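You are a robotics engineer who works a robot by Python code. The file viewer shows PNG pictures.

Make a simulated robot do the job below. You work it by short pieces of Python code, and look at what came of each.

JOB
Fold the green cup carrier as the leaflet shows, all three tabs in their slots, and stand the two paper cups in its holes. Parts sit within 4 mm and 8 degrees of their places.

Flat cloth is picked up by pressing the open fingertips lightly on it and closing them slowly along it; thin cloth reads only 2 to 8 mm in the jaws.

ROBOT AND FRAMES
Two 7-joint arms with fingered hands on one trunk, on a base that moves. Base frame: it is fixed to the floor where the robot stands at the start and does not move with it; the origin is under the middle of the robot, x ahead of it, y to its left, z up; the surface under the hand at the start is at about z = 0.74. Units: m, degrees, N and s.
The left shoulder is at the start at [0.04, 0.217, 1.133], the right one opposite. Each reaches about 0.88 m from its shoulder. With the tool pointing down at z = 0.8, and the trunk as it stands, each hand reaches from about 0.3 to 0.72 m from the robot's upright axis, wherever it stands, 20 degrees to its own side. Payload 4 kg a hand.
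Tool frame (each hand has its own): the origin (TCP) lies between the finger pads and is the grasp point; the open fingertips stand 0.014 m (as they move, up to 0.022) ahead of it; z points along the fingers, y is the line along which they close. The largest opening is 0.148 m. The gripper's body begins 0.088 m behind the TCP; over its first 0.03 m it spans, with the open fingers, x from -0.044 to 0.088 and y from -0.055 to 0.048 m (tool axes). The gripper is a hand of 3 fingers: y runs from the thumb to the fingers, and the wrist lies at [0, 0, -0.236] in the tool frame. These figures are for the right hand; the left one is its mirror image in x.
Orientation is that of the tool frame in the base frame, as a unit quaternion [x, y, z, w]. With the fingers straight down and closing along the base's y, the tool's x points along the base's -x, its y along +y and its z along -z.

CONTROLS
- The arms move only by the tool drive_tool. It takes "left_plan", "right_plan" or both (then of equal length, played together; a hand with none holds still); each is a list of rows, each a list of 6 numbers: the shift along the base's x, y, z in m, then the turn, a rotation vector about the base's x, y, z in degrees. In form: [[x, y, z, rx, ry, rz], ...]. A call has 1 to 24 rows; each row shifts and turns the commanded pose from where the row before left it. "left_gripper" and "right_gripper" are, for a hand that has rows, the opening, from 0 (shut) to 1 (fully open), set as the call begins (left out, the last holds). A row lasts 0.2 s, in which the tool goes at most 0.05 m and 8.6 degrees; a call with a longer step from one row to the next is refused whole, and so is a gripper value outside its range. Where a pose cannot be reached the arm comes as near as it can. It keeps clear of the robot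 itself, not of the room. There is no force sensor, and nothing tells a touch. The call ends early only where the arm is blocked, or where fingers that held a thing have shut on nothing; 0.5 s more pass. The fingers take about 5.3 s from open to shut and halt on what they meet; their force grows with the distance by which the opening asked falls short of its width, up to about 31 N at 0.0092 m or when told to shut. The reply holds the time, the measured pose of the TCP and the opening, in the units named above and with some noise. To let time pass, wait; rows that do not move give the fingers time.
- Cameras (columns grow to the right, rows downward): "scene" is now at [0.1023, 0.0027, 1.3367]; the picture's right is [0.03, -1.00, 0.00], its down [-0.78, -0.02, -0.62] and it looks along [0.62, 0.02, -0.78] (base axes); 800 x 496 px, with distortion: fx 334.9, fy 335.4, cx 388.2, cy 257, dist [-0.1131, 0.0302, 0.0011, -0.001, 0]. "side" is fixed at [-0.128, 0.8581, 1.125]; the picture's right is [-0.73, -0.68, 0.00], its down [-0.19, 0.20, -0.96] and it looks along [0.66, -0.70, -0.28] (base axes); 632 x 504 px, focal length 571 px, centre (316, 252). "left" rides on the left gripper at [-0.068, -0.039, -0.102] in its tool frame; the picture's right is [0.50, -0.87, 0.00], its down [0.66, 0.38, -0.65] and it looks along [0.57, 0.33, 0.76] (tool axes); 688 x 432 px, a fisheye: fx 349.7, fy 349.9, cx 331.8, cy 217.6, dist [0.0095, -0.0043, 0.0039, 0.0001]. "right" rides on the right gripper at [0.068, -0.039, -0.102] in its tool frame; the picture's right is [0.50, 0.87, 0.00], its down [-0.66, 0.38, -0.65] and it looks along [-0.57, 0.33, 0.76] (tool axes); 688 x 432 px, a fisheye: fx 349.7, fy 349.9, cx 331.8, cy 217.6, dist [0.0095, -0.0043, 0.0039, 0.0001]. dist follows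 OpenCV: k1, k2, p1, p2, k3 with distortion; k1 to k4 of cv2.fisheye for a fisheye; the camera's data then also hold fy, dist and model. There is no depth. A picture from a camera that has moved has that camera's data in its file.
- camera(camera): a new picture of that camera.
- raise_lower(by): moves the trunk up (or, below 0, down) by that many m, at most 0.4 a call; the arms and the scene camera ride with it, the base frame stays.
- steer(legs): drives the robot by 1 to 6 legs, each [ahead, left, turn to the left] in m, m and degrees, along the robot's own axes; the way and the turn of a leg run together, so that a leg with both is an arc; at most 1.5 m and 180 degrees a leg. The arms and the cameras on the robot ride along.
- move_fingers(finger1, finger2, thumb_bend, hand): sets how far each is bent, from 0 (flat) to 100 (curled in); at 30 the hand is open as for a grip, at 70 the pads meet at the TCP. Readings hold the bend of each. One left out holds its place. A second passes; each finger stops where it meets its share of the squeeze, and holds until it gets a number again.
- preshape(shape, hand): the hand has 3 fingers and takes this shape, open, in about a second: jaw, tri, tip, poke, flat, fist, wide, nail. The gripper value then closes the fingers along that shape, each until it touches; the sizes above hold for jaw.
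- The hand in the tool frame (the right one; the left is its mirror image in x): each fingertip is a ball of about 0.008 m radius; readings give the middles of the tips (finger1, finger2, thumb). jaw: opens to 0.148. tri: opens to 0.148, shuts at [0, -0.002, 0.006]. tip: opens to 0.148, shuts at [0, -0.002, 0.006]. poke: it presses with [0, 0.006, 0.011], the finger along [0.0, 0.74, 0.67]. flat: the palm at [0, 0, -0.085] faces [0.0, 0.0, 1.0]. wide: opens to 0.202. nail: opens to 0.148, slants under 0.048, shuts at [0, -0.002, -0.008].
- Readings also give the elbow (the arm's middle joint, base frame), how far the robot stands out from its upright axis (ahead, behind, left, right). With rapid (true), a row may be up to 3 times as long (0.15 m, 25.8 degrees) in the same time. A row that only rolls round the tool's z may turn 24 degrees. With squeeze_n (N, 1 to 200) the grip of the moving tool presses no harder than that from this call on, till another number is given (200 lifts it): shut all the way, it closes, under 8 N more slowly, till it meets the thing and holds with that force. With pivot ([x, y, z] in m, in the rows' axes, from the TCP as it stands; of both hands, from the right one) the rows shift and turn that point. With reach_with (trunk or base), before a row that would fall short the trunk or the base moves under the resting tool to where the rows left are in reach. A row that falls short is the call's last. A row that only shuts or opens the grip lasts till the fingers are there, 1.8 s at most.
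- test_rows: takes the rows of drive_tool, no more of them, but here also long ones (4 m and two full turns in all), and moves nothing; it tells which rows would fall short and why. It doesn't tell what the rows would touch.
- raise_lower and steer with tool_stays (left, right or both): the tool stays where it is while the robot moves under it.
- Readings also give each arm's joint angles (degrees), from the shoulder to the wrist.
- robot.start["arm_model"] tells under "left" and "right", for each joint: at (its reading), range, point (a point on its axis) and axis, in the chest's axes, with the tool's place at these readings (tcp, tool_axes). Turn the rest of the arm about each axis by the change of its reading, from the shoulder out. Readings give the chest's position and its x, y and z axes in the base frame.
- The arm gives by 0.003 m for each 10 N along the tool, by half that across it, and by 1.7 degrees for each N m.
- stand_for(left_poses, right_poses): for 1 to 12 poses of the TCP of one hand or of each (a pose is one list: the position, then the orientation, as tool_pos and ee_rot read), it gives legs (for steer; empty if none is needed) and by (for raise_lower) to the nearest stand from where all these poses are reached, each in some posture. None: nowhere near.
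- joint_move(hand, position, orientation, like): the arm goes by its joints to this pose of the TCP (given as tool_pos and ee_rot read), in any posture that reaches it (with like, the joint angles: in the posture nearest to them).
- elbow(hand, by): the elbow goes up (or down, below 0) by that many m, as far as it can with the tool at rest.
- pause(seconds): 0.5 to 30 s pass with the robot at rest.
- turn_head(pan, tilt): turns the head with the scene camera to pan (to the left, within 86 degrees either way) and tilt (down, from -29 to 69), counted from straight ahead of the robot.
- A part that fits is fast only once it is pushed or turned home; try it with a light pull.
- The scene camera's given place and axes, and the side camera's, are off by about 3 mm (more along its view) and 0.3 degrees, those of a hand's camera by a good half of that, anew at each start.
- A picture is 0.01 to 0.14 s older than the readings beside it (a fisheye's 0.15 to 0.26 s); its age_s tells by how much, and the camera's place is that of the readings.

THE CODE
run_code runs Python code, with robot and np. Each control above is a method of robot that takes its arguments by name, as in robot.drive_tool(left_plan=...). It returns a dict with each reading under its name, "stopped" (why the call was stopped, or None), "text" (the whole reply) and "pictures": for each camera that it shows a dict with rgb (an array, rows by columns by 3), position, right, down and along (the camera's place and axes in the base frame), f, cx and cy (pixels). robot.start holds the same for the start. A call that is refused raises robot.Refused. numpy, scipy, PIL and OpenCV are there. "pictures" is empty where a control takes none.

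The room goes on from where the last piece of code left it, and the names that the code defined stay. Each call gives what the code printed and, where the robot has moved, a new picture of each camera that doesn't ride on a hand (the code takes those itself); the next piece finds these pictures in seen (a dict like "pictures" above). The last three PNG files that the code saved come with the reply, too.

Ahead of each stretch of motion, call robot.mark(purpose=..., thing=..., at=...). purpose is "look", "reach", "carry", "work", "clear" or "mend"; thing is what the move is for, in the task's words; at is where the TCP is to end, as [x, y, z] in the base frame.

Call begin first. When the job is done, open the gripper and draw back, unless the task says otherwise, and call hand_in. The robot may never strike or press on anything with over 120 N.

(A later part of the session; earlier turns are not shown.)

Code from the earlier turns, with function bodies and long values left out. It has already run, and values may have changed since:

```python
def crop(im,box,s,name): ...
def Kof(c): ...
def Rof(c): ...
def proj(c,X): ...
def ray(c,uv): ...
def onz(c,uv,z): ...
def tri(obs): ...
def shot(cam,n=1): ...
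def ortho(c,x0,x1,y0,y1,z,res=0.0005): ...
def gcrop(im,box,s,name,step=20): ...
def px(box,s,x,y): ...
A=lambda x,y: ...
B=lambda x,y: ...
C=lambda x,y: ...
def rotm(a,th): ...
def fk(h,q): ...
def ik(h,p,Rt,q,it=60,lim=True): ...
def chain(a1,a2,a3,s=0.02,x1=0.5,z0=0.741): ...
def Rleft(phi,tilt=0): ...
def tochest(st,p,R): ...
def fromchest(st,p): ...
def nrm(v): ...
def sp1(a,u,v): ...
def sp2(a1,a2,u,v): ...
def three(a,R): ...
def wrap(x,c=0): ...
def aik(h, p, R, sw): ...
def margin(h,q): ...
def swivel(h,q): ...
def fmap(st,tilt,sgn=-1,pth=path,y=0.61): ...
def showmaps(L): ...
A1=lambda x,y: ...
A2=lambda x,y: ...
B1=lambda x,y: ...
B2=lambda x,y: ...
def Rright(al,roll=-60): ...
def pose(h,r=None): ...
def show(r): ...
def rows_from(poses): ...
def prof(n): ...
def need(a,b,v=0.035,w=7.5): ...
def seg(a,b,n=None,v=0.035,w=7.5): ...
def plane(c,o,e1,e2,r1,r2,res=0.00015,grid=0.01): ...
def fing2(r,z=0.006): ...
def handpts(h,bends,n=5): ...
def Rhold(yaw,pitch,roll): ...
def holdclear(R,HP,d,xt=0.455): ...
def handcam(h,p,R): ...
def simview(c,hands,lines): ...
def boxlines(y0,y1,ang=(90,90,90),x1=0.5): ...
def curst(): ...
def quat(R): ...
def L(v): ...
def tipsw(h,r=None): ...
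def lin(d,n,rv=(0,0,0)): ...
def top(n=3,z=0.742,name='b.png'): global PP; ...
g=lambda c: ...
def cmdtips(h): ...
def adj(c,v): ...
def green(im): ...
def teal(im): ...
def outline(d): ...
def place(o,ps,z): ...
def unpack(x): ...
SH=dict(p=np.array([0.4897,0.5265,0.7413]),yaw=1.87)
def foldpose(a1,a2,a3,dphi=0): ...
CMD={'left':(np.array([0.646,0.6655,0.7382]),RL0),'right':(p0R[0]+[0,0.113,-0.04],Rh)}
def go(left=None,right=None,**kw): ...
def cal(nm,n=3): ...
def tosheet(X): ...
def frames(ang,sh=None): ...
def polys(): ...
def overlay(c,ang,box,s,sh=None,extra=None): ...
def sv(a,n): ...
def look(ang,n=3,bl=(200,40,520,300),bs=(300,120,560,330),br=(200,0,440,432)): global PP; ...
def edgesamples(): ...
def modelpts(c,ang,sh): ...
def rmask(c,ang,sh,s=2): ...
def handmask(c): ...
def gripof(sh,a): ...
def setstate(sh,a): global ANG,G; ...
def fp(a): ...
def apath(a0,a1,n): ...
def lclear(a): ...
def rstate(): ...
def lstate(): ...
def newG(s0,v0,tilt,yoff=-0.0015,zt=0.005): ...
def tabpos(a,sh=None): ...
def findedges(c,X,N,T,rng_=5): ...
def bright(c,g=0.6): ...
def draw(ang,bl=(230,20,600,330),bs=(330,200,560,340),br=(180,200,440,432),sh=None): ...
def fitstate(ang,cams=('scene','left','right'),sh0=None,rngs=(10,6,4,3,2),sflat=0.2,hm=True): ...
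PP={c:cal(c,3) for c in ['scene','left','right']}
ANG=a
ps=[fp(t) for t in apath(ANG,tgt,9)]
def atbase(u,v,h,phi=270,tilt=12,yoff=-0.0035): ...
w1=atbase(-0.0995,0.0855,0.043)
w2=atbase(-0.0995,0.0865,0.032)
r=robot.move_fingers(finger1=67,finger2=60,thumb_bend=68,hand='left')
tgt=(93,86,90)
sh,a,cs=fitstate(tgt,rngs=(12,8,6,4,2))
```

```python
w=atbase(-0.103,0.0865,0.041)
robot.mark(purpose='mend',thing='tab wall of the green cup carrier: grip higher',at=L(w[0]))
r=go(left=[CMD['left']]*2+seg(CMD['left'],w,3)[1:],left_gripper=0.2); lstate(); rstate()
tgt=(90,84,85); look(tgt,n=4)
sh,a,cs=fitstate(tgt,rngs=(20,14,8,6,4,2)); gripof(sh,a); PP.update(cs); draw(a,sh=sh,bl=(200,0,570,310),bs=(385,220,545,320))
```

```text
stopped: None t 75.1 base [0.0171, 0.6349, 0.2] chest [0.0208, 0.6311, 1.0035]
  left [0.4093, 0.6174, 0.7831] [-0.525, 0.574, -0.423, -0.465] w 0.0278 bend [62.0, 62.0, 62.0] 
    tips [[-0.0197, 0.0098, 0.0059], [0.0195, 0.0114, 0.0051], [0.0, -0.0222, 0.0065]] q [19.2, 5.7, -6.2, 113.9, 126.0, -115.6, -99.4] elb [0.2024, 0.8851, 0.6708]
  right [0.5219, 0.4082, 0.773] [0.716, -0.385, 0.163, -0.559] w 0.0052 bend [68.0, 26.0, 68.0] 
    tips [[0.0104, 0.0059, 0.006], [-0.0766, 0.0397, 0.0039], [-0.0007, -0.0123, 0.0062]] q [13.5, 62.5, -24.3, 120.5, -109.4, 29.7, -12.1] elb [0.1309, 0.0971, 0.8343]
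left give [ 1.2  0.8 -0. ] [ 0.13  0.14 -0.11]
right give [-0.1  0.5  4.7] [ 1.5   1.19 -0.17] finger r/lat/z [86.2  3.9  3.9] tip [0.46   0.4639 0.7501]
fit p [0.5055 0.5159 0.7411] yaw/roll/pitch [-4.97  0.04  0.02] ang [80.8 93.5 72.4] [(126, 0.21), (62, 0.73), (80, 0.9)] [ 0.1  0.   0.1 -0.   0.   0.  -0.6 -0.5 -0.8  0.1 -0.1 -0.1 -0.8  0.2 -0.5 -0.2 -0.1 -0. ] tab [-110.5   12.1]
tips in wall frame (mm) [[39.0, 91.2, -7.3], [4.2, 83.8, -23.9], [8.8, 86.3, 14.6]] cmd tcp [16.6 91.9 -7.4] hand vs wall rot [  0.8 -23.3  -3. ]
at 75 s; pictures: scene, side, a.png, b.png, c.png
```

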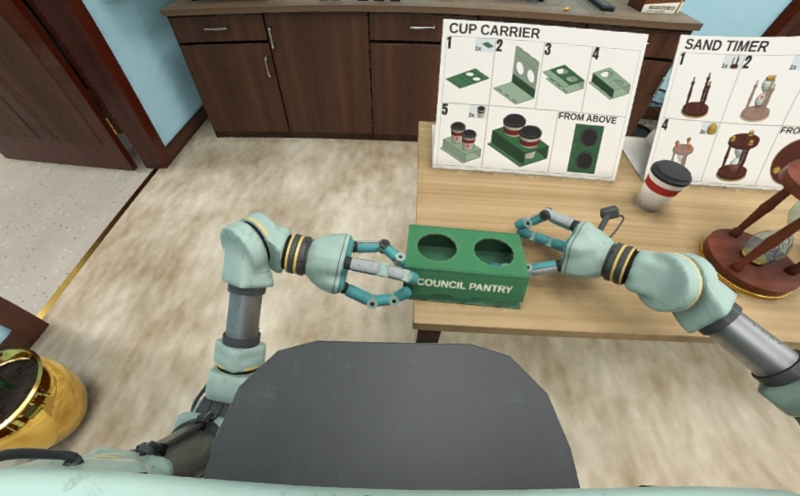

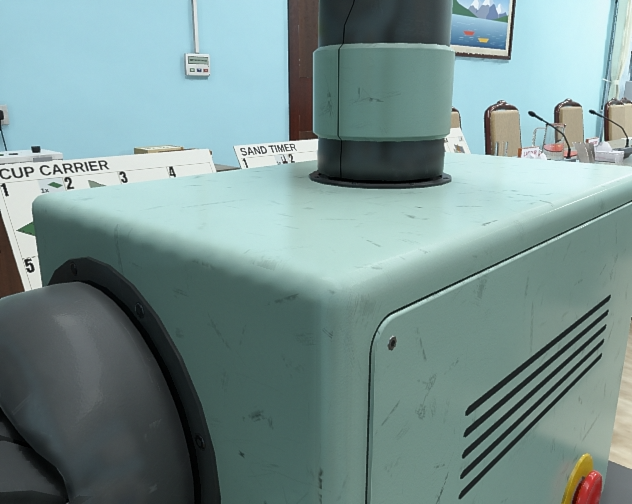

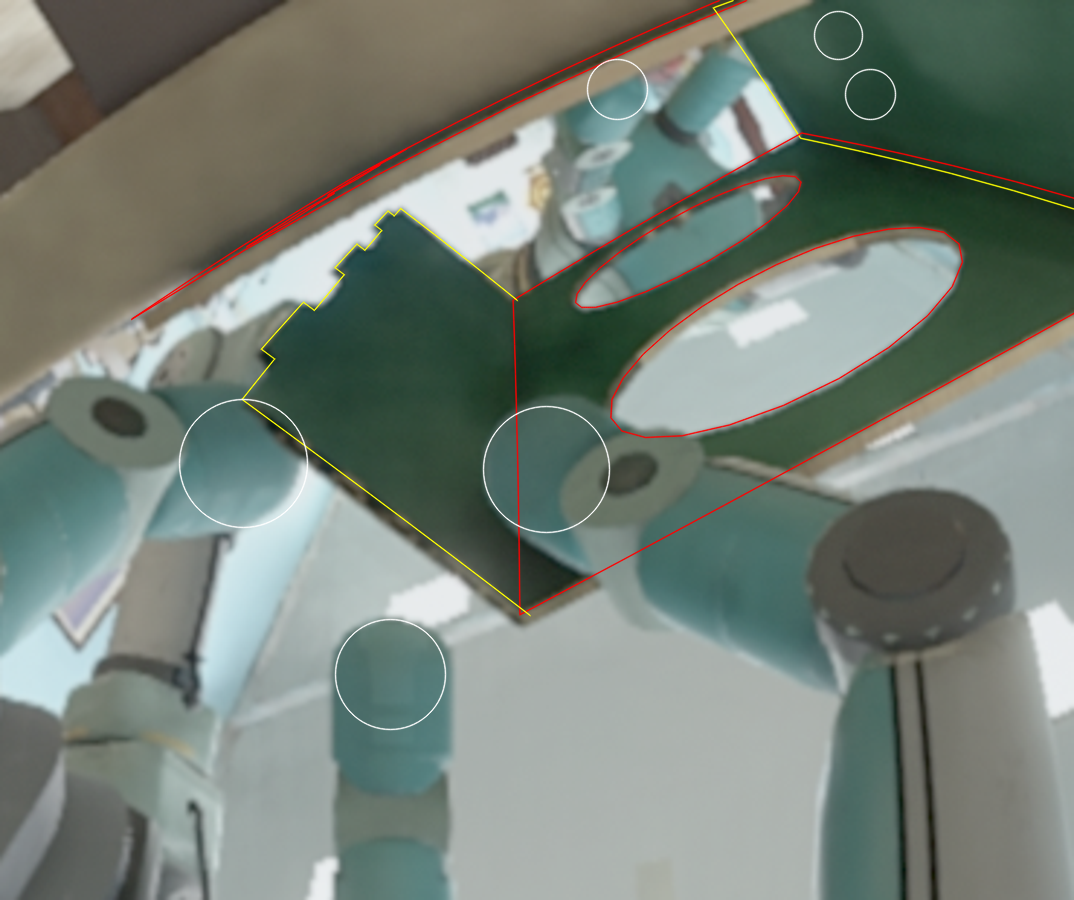

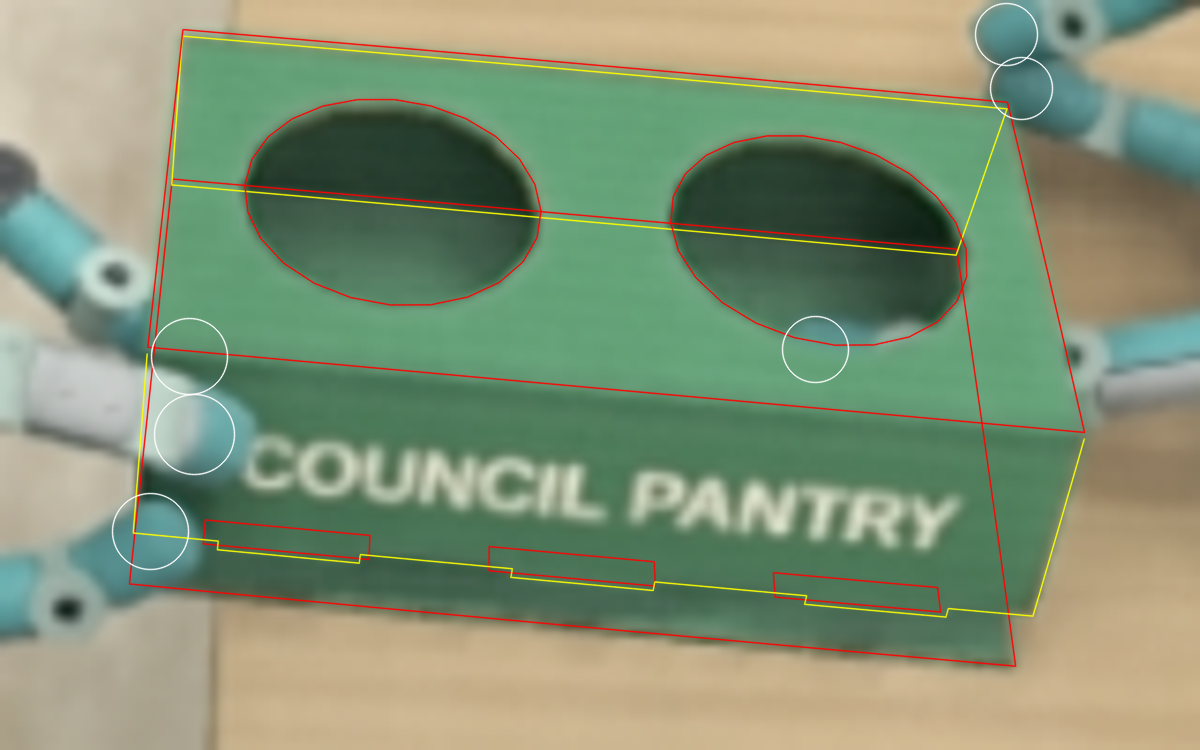

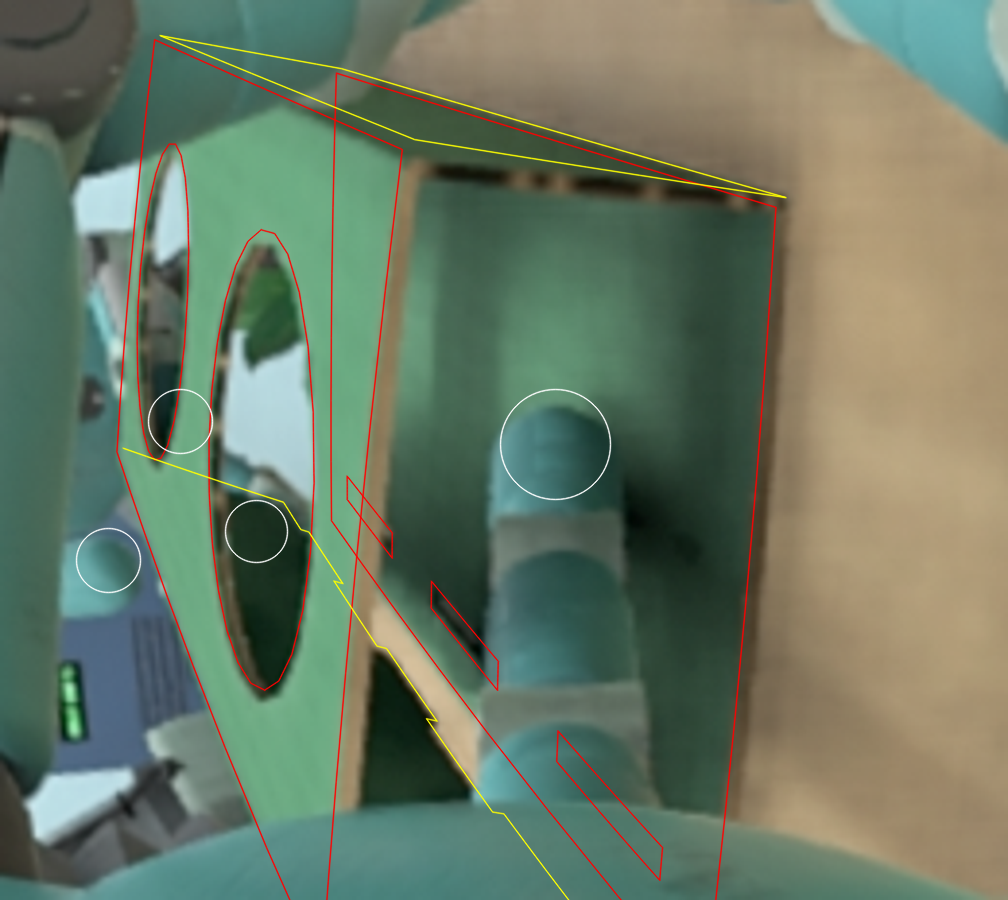

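```python
SH.update(p=np.array([0.5056,0.5159,0.741]),yaw=-5.0)
tgt=(86,77,62); G=newG(0.019,0.0865,12,yoff=-0.0055); w=fp(tgt)
robot.mark(purpose='mend',thing='tab wall of the green cup carrier: grip it in the middle',at=L(w[0]))
r=go(left=seg(CMD['left'],w,w=8.2)[1:]); lstate(); rstate()
look(tgt,n=4)
sh,a,cs=fitstate(tgt,rngs=(24,20,14,8,6,4,2)); gripof(sh,a); PP.update(cs); draw(a,sh=sh,bl=(200,0,570,310),bs=(370,200,560,320))
```

```text
stopped: None t 77.2 base [0.0171, 0.6349, 0.2] chest [0.021, 0.6312, 1.0033]
  left [0.4059, 0.6167, 0.8055] [0.664, -0.366, 0.173, 0.629] w 0.0291 bend [62.0, 62.0, 62.0] 
    tips [[-0.0196, 0.0111, 0.005], [0.0195, 0.0114, 0.0051], [0.0, -0.0222, 0.0065]] q [25.7, 13.9, -16.1, 108.2, 134.3, -105.0, -62.5] elb [0.2369, 0.9326, 0.6923]
  right [0.5219, 0.4082, 0.773] [0.716, -0.385, 0.163, -0.559] w 0.0052 bend [68.0, 26.0, 68.0] 
    tips [[0.0104, 0.0059, 0.006], [-0.0766, 0.0397, 0.0039], [-0.0007, -0.0123, 0.0062]] q [13.5, 62.6, -24.3, 120.5, -109.4, 29.7, -12.1] elb [0.1291, 0.0987, 0.838]
left give [ 1.   0.3 -0.8] [0.15 0.09 0.08]
right give [-0.1  0.5  4.7] [ 1.5   1.19 -0.17] finger r/lat/z [86.2  3.9  3.9] tip [0.46   0.4639 0.7501]
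fit p [0.5059 0.5158 0.7411] yaw/roll/pitch [-5.06  0.01 -0.14] ang [80.7 73.4 56.1] [(129, 0.33), (84, 0.91), (77, 0.71)] [ 0.1 -0.1  0.2  0.   0.   0.  -0.7 -0.7 -0.5  0.1 -0.2  0.1 -0.8 -0.1 -0.2 -0.1 -0.1  0. ] tab [-122.5   64.9]
tips in wall frame (mm) [[56.9, 90.9, 2.1], [20.0, 82.6, -7.9], [30.1, 85.4, 29.5]] cmd tcp [34.9 91.4  6.5] hand vs wall rot [  0.4 -14.9  -3. ]
at 77 s; pictures: scene, side, a.png, b.png, c.png
```

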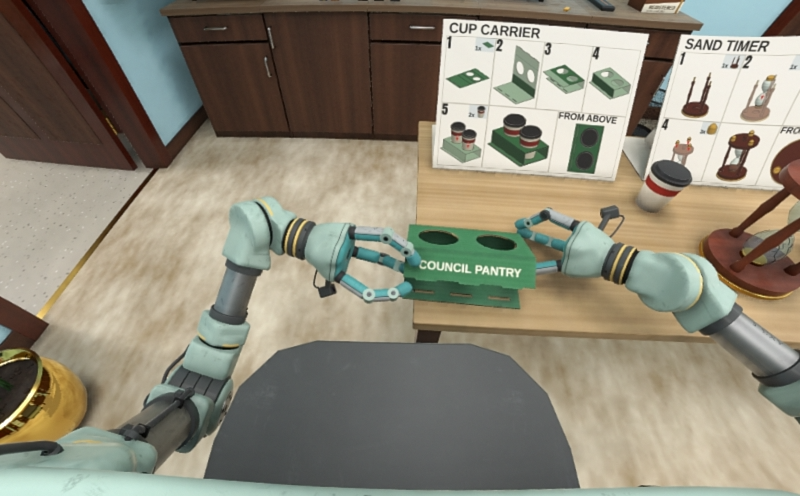

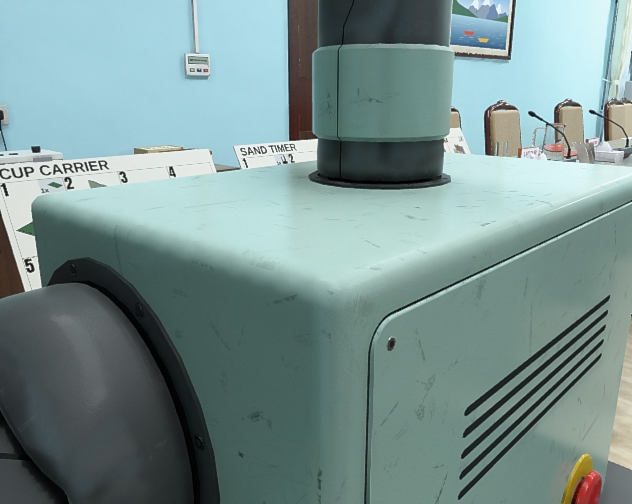

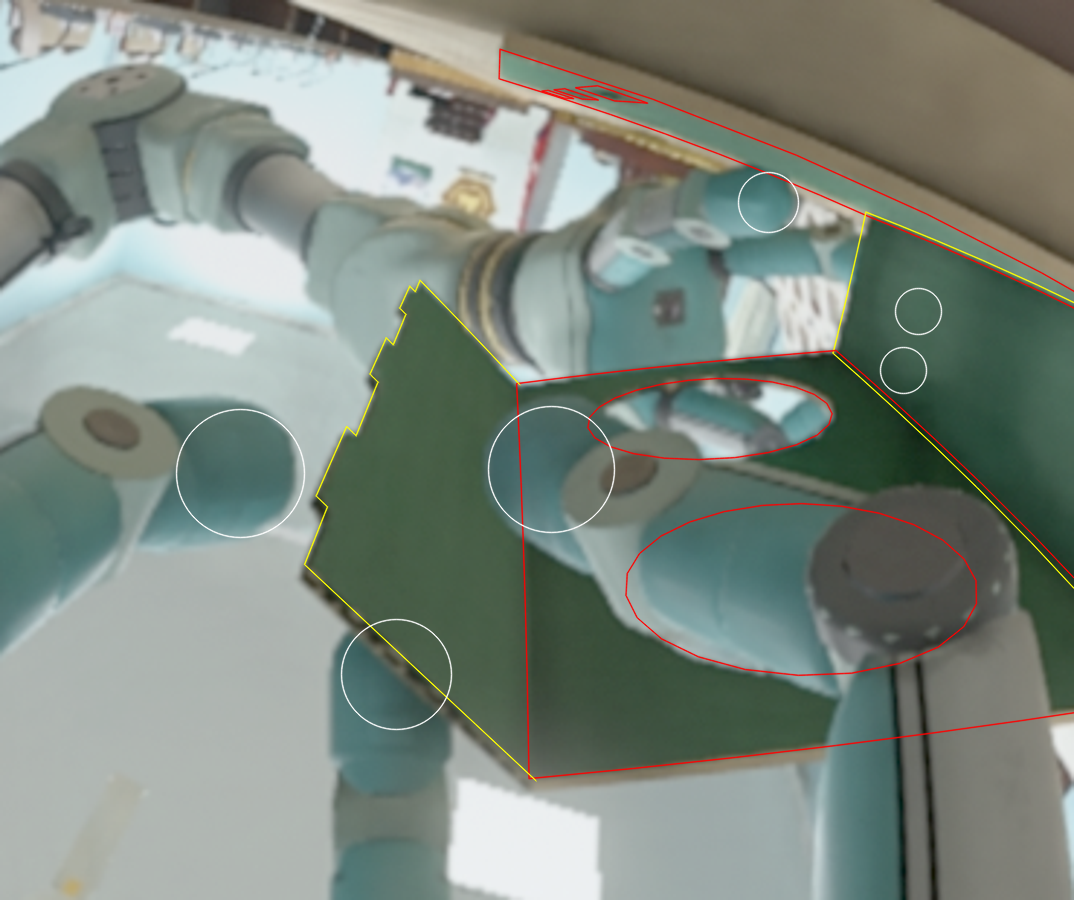

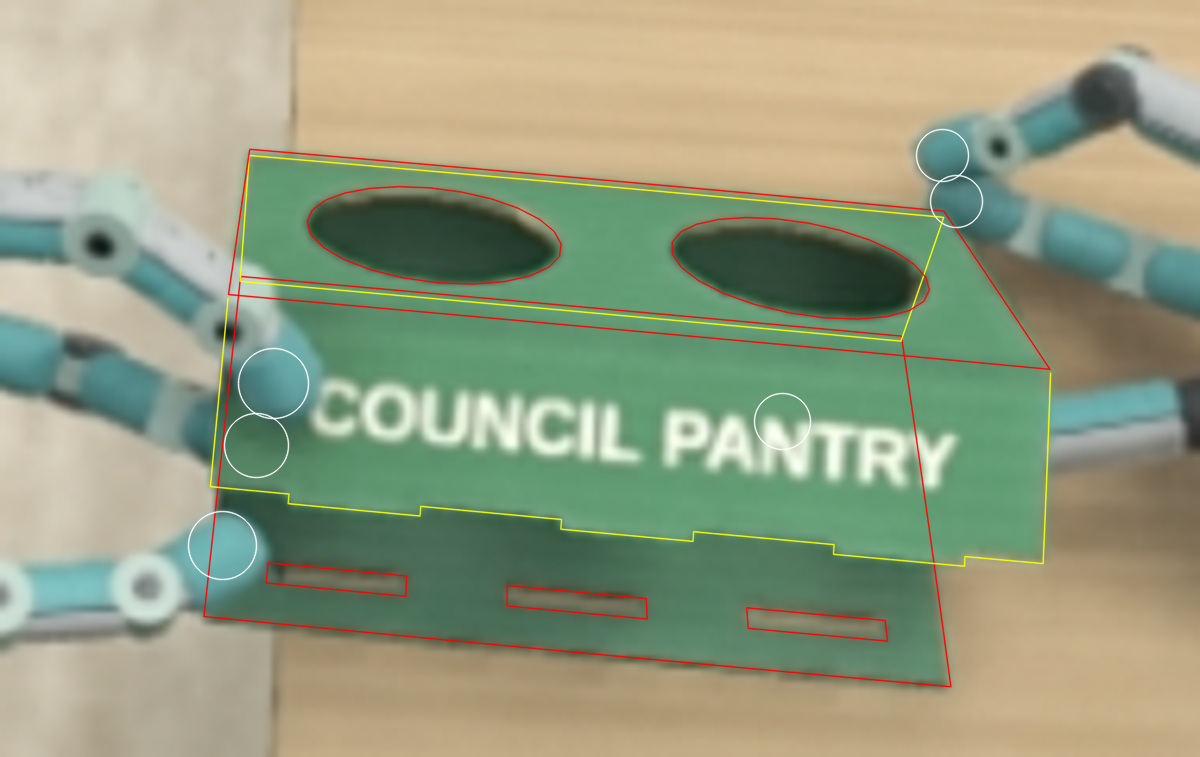

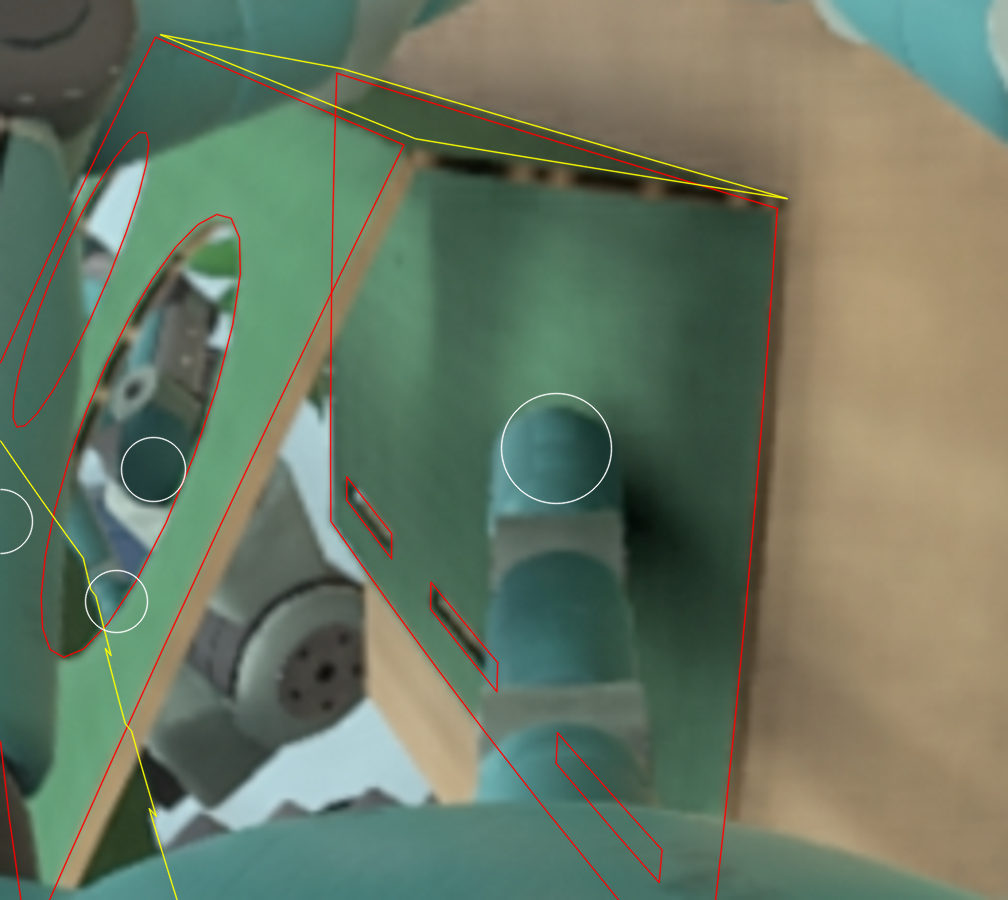

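```python
tgt=(77,61,53.5); G=newG(0.016,0.0865,12,yoff=-0.003); w=fp(tgt)
robot.mark(purpose='mend',thing='tab wall of the green cup carrier: grip it in the middle',at=L(w[0]))
r=go(left=seg(CMD['left'],w,w=8.2)[1:]); lstate(); rstate()
look(tgt,n=4)
sh,a,cs=fitstate(tgt,rngs=(24,20,14,8,6,4,2)); gripof(sh,a); PP.update(cs); draw(a,sh=sh,bl=(200,0,570,310),bs=(370,200,560,320))
```

```text
stopped: None t 78.8 base [0.0171, 0.6349, 0.2] chest [0.0213, 0.6312, 1.0033]
  left [0.4354, 0.6144, 0.851] [0.701, -0.176, -0.034, 0.69] w 0.0298 bend [62.0, 62.0, 62.0] 
    tips [[-0.0196, 0.0111, 0.005], [0.0204, 0.012, 0.0056], [0.0, -0.0222, 0.0065]] q [34.8, 17.1, -22.7, 99.5, 142.7, -97.2, -37.0] elb [0.2815, 0.9473, 0.728]
  right [0.5219, 0.4082, 0.773] [0.716, -0.385, 0.163, -0.559] w 0.0052 bend [68.0, 26.0, 68.0] 
    tips [[0.0104, 0.0059, 0.006], [-0.0766, 0.0397, 0.0039], [-0.0007, -0.0123, 0.0062]] q [13.4, 62.6, -24.2, 120.6, -109.4, 29.7, -12.1] elb [0.1291, 0.0987, 0.838]
left give [ 1.   0.5 -0.7] [ 0.2  -0.08 -0.15]
right give [-0.1  0.5  4.7] [ 1.5   1.19 -0.17] finger r/lat/z [86.2  3.9  3.9] tip [0.46   0.4639 0.7501]
fit p [0.506  0.5158 0.7407] yaw/roll/pitch [-5.15 -0.01 -0.26] ang [66.6 63.6 56.6] [(113, 0.4), (76, 1.05), (48, 0.69)] [ 0.1 -0.2  0.2  0.   0.   0.  -1.  -0.6 -0.9  0.1 -0.   0.2 -0.7 -0.3 -0.9  0.  -0.1  0.1] tab [-92.2 112.3]
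tips in wall frame (mm) [[54.9, 91.0, -5.4], [16.1, 82.1, -9.7], [33.2, 85.5, 26.1]] cmd tcp [34.6 91.2  3.1] hand vs wall rot [ 0.1 -5.  -3.1]
at 79 s; pictures: scene, side, a.png, b.png, c.png
```

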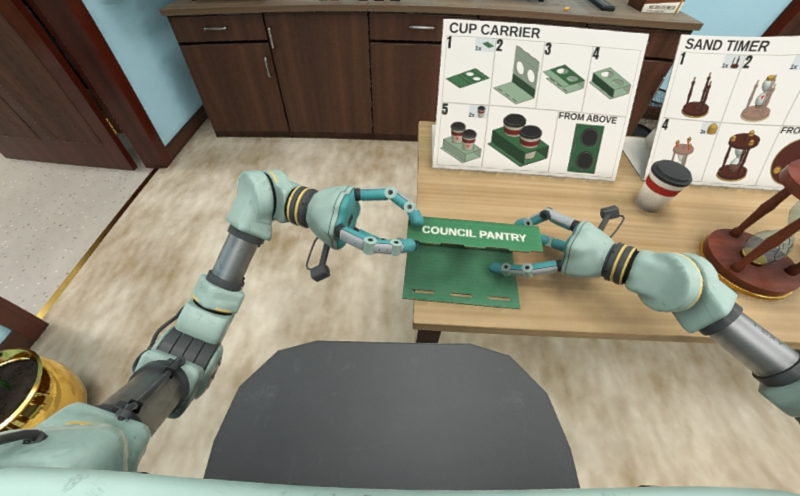

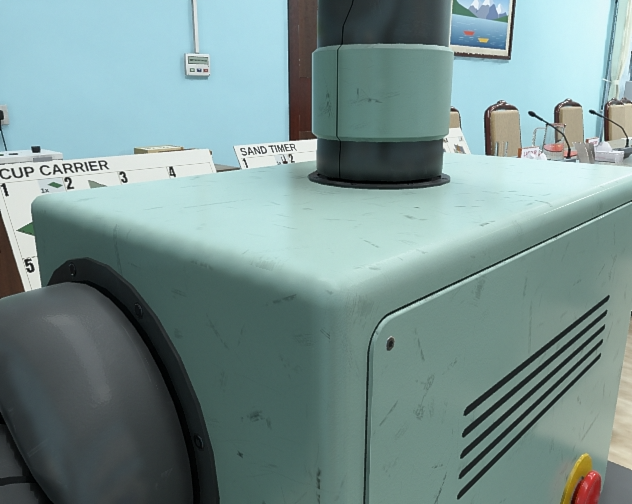

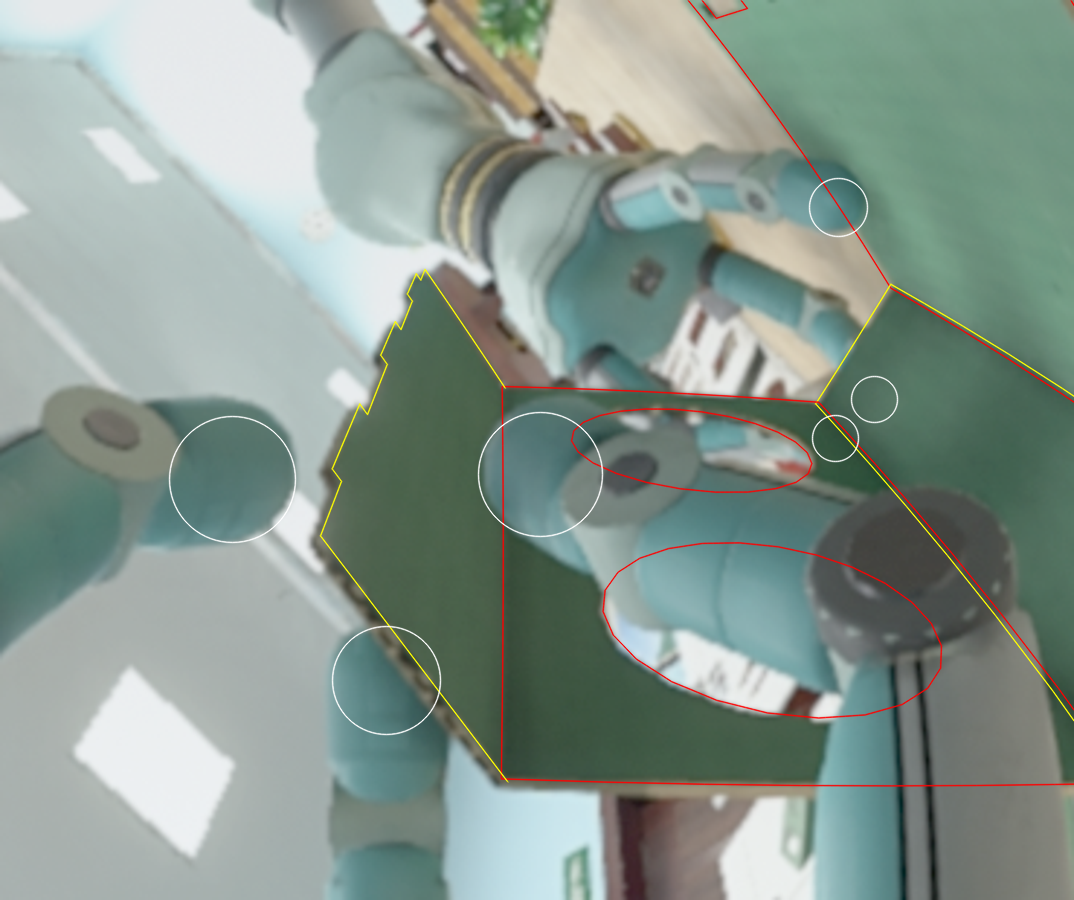

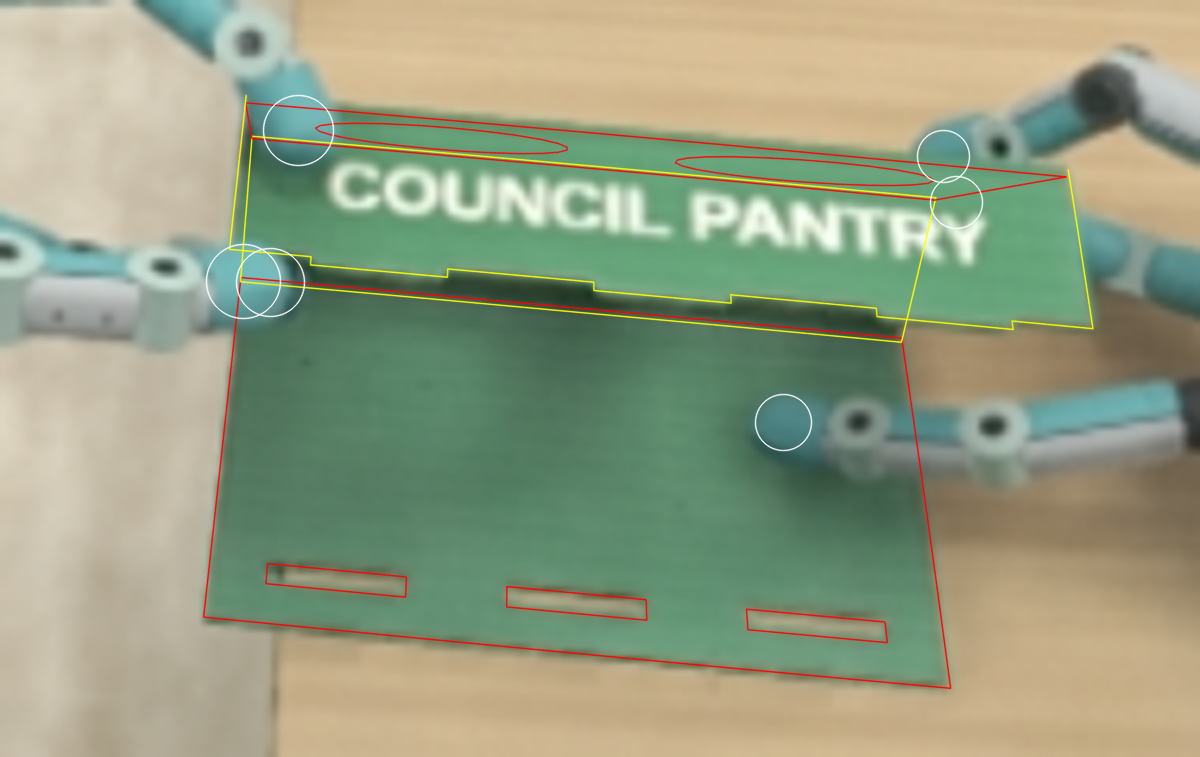

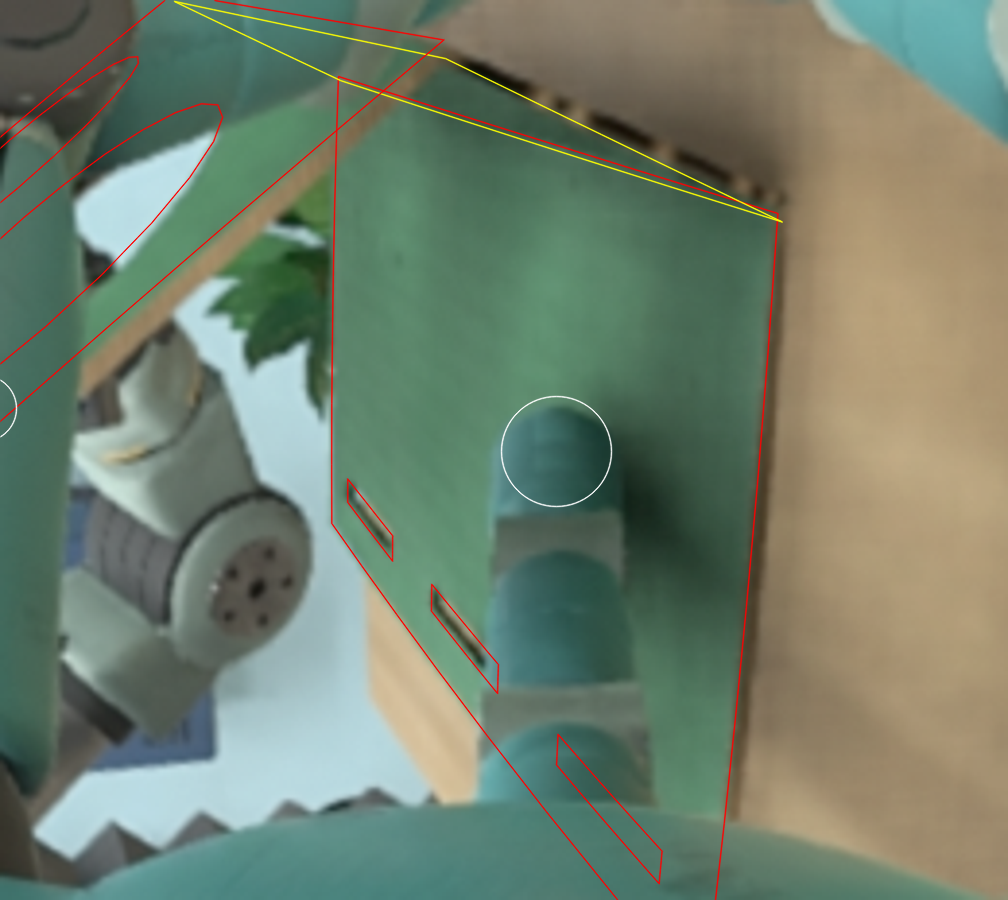

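```python
tgt=(65.5,62,56.5)
G=newG(0.034,0.0865,12,yoff=-0.003); w1=fp(tgt)
G=newG(0.016,0.0865,12,yoff=-0.003); w2=fp(tgt)
r=go(left=seg(CMD['left'],w1,2)[1:]+seg(w1,w2,4)[1:],left_gripper=0.11); lstate(); rstate()
look(tgt,n=4)
sh,a,cs=fitstate(tgt,rngs=(24,20,14,8,6,4,2)); gripof(sh,a); PP.update(cs); draw(a,sh=sh,bl=(200,0,570,310),bs=(370,200,560,320))
```

```text
stopped: None t 80.4 base [0.0171, 0.6349, 0.2] chest [0.0214, 0.6312, 1.0033]
  left [0.457, 0.6115, 0.862] [0.699, -0.131, -0.081, 0.698] w 0.0159 bend [65.0, 66.0, 65.0] 
    tips [[-0.0143, 0.0079, 0.0061], [0.013, 0.0085, 0.0057], [0.0004, -0.0163, 0.0058]] q [38.5, 16.9, -24.7, 93.9, 145.5, -96.2, -33.0] elb [0.2978, 0.944, 0.7455]
  right [0.5219, 0.4082, 0.773] [0.716, -0.385, 0.163, -0.559] w 0.0052 bend [68.0, 26.0, 68.0] 
    tips [[0.0104, 0.0059, 0.006], [-0.0766, 0.0397, 0.0039], [-0.0007, -0.0123, 0.0062]] q [13.4, 62.6, -24.2, 120.6, -109.4, 29.7, -12.0] elb [0.1291, 0.0987, 0.838]
left give [ 0.6 -0.4 -1.2] [-0.16 -0.04 -0.26]
right give [-0.1  0.5  4.7] [ 1.5   1.19 -0.17] finger r/lat/z [86.2  3.9  3.9] tip [0.46   0.4639 0.7501]
fit p [0.5065 0.5159 0.7409] yaw/roll/pitch [-5.04  0.06 -0.02] ang [67.5 60.6 55.1] [(117, 0.34), (78, 0.94), (48, 0.56)] [ 0.1 -0.3  0.2  0.   0.  -0.  -0.8 -1.6 -1.1  0.2 -0.  -0.3 -0.5 -0.6 -0.5  0.  -0.1  0. ] tab [-90.4 117.7]
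tips in wall frame (mm) [[28.6, 88.1, -9.1], [1.9, 82.7, -10.1], [13.8, 85.2, 14.9]] cmd tcp [13.8 91.4 -2.7] hand vs wall rot [ 0.1 -0.8 -3. ]
at 80 s; pictures: scene, side, a.png, b.png, c.png
```

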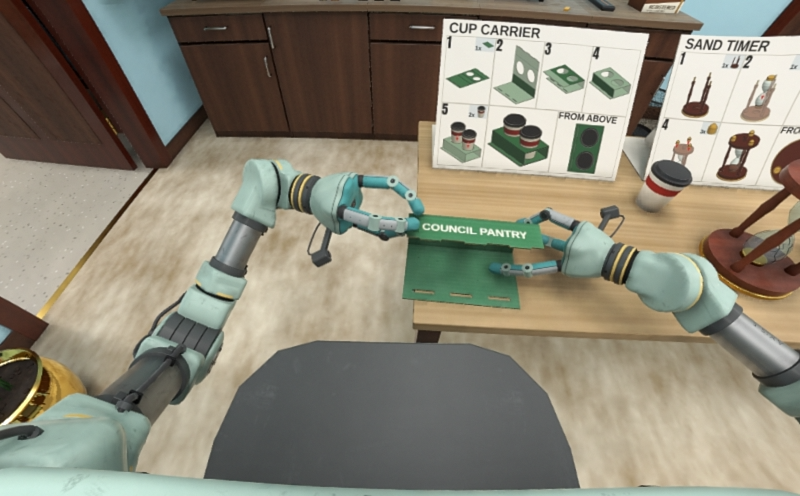

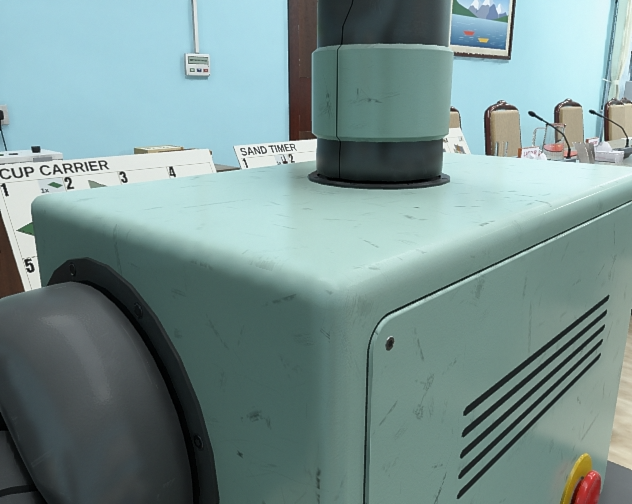

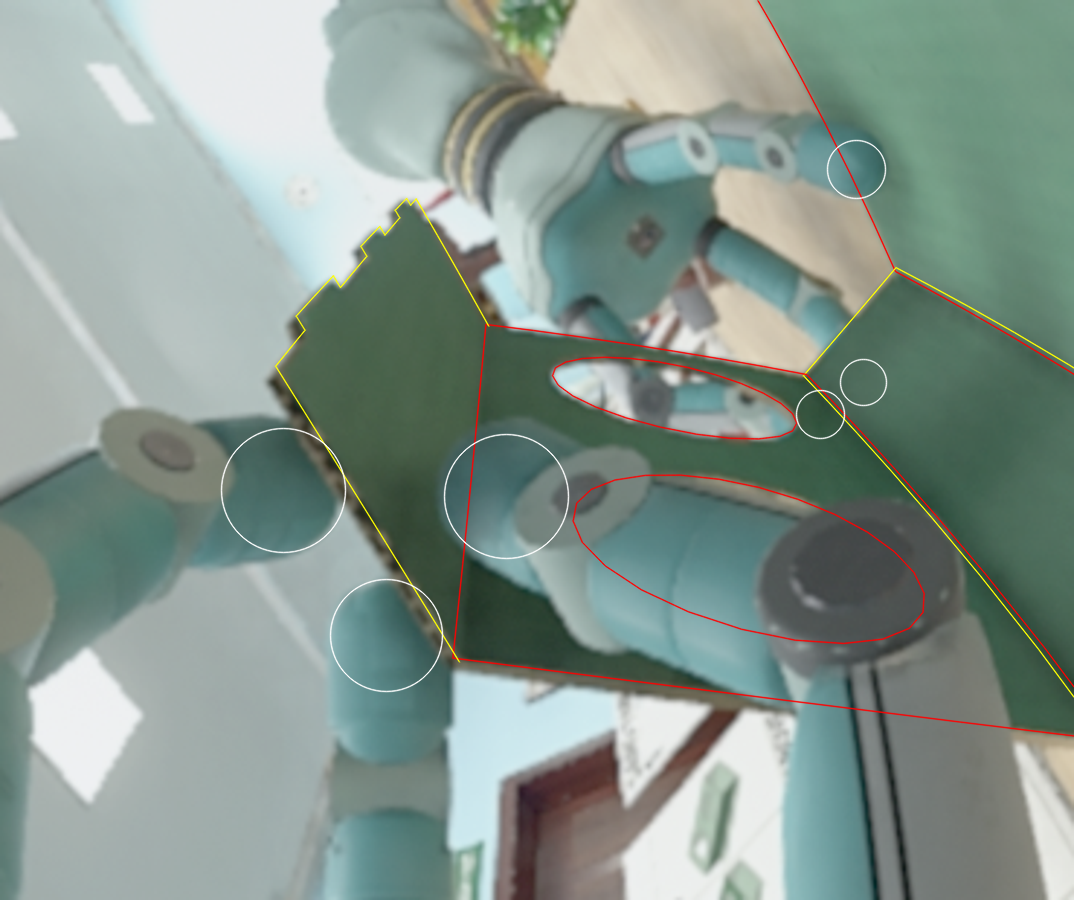

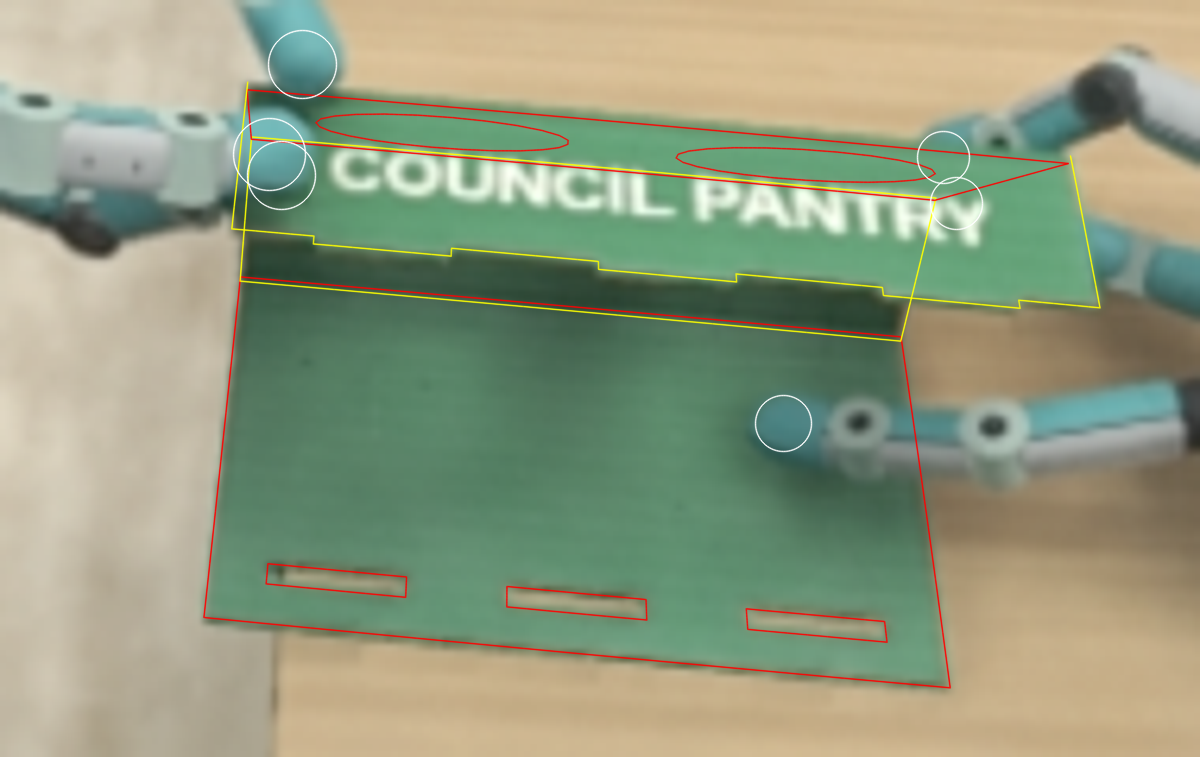

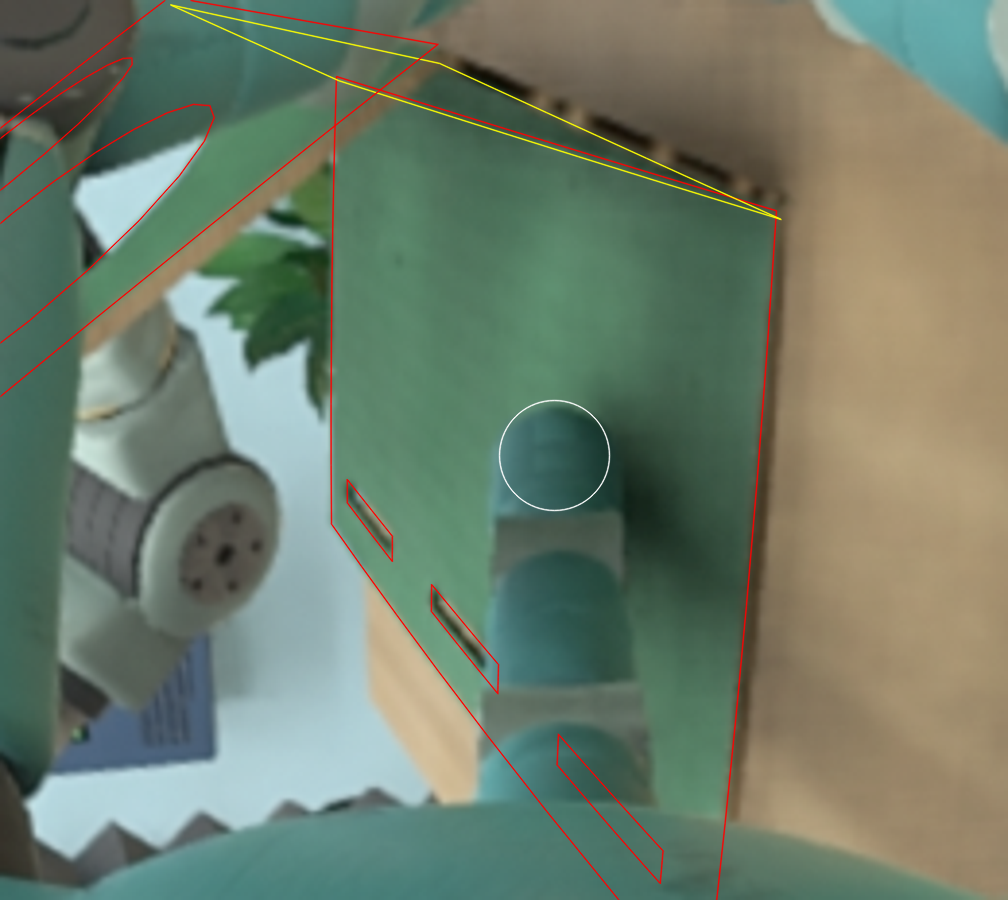

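```python
r=robot.move_fingers(finger1=70.5,finger2=69,thumb_bend=74,hand='left'); show(r)
look(a,n=3)
sh,a,cs=fitstate(a,rngs=(20,14,8,6,4,2)); gripof(sh,a); PP.update(cs); draw(a,sh=sh,bl=(200,0,570,310),bs=(370,200,560,320))
setstate(sh,a)
for t in [(88,87,88),(90,90,90),(92,84,110)]: print(t,[float(v) for v in lclear(t)],tabpos(t))
```

```text
stopped: None t 81.4 base [0.0171, 0.6349, 0.2] chest [0.0214, 0.6312, 1.0033]
  left [0.4568, 0.6111, 0.862] [0.7, -0.13, -0.081, 0.698] w 0.0 bend [68.0, 68.0, 71.0] 
    tips [[-0.0078, 0.007, 0.0067], [0.0088, 0.0067, 0.0073], [0.0005, -0.0058, 0.0053]] q [38.5, 16.9, -24.7, 93.9, 145.4, -96.1, -33.0] elb [0.2966, 0.9485, 0.7434]
  right [0.5219, 0.4081, 0.773] [0.716, -0.385, 0.163, -0.559] w 0.0052 bend [68.0, 26.0, 68.0] 
    tips [[0.0104, 0.0059, 0.006], [-0.0766, 0.0397, 0.0039], [-0.0007, -0.0123, 0.0062]] q [13.4, 62.6, -24.2, 120.6, -109.6, 29.7, -11.9] elb [0.1291, 0.0987, 0.838]
fit p [0.5062 0.5161 0.7409] yaw/roll/pitch [-4.99  0.04 -0.05] ang [71.1 55.2 56.9] [(114, 0.32), (85, 0.74), (55, 0.6)] [ 0.  -0.3  0.1  0.   0.  -0.  -0.1 -1.3 -0.6  0.2  0.1 -0.1 -0.7 -0.1 -0.3  0.  -0.1 -0. ] tab [-90.7 120.5]
tips in wall frame (mm) [[22.1, 85.5, -5.5], [6.0, 81.4, -5.4], [13.5, 85.1, 7.2]] cmd tcp [13.3 91.2  0.1] hand vs wall rot [ 0.1 -0.8 -3. ]
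tips in wall frame (mm) [[22.1, 85.5, -5.5], [6.0, 81.4, -5.4], [13.5, 85.1, 7.2]] cmd tcp [13.3 91.2  0.1] hand vs wall rot [ 0.1 -0.8 -3. ]
(88, 87, 88) [12.5, 57.8, 1.8] [-103.7    8. ]
(90, 90, 90) [2.7, 57.4, 1.0] [-100.   -1.]
(92, 84, 110) [6.6, 58.6, -5.9] [-88.6   7.7]
at 81 s; pictures: scene, side, a.png, b.png, c.png
```

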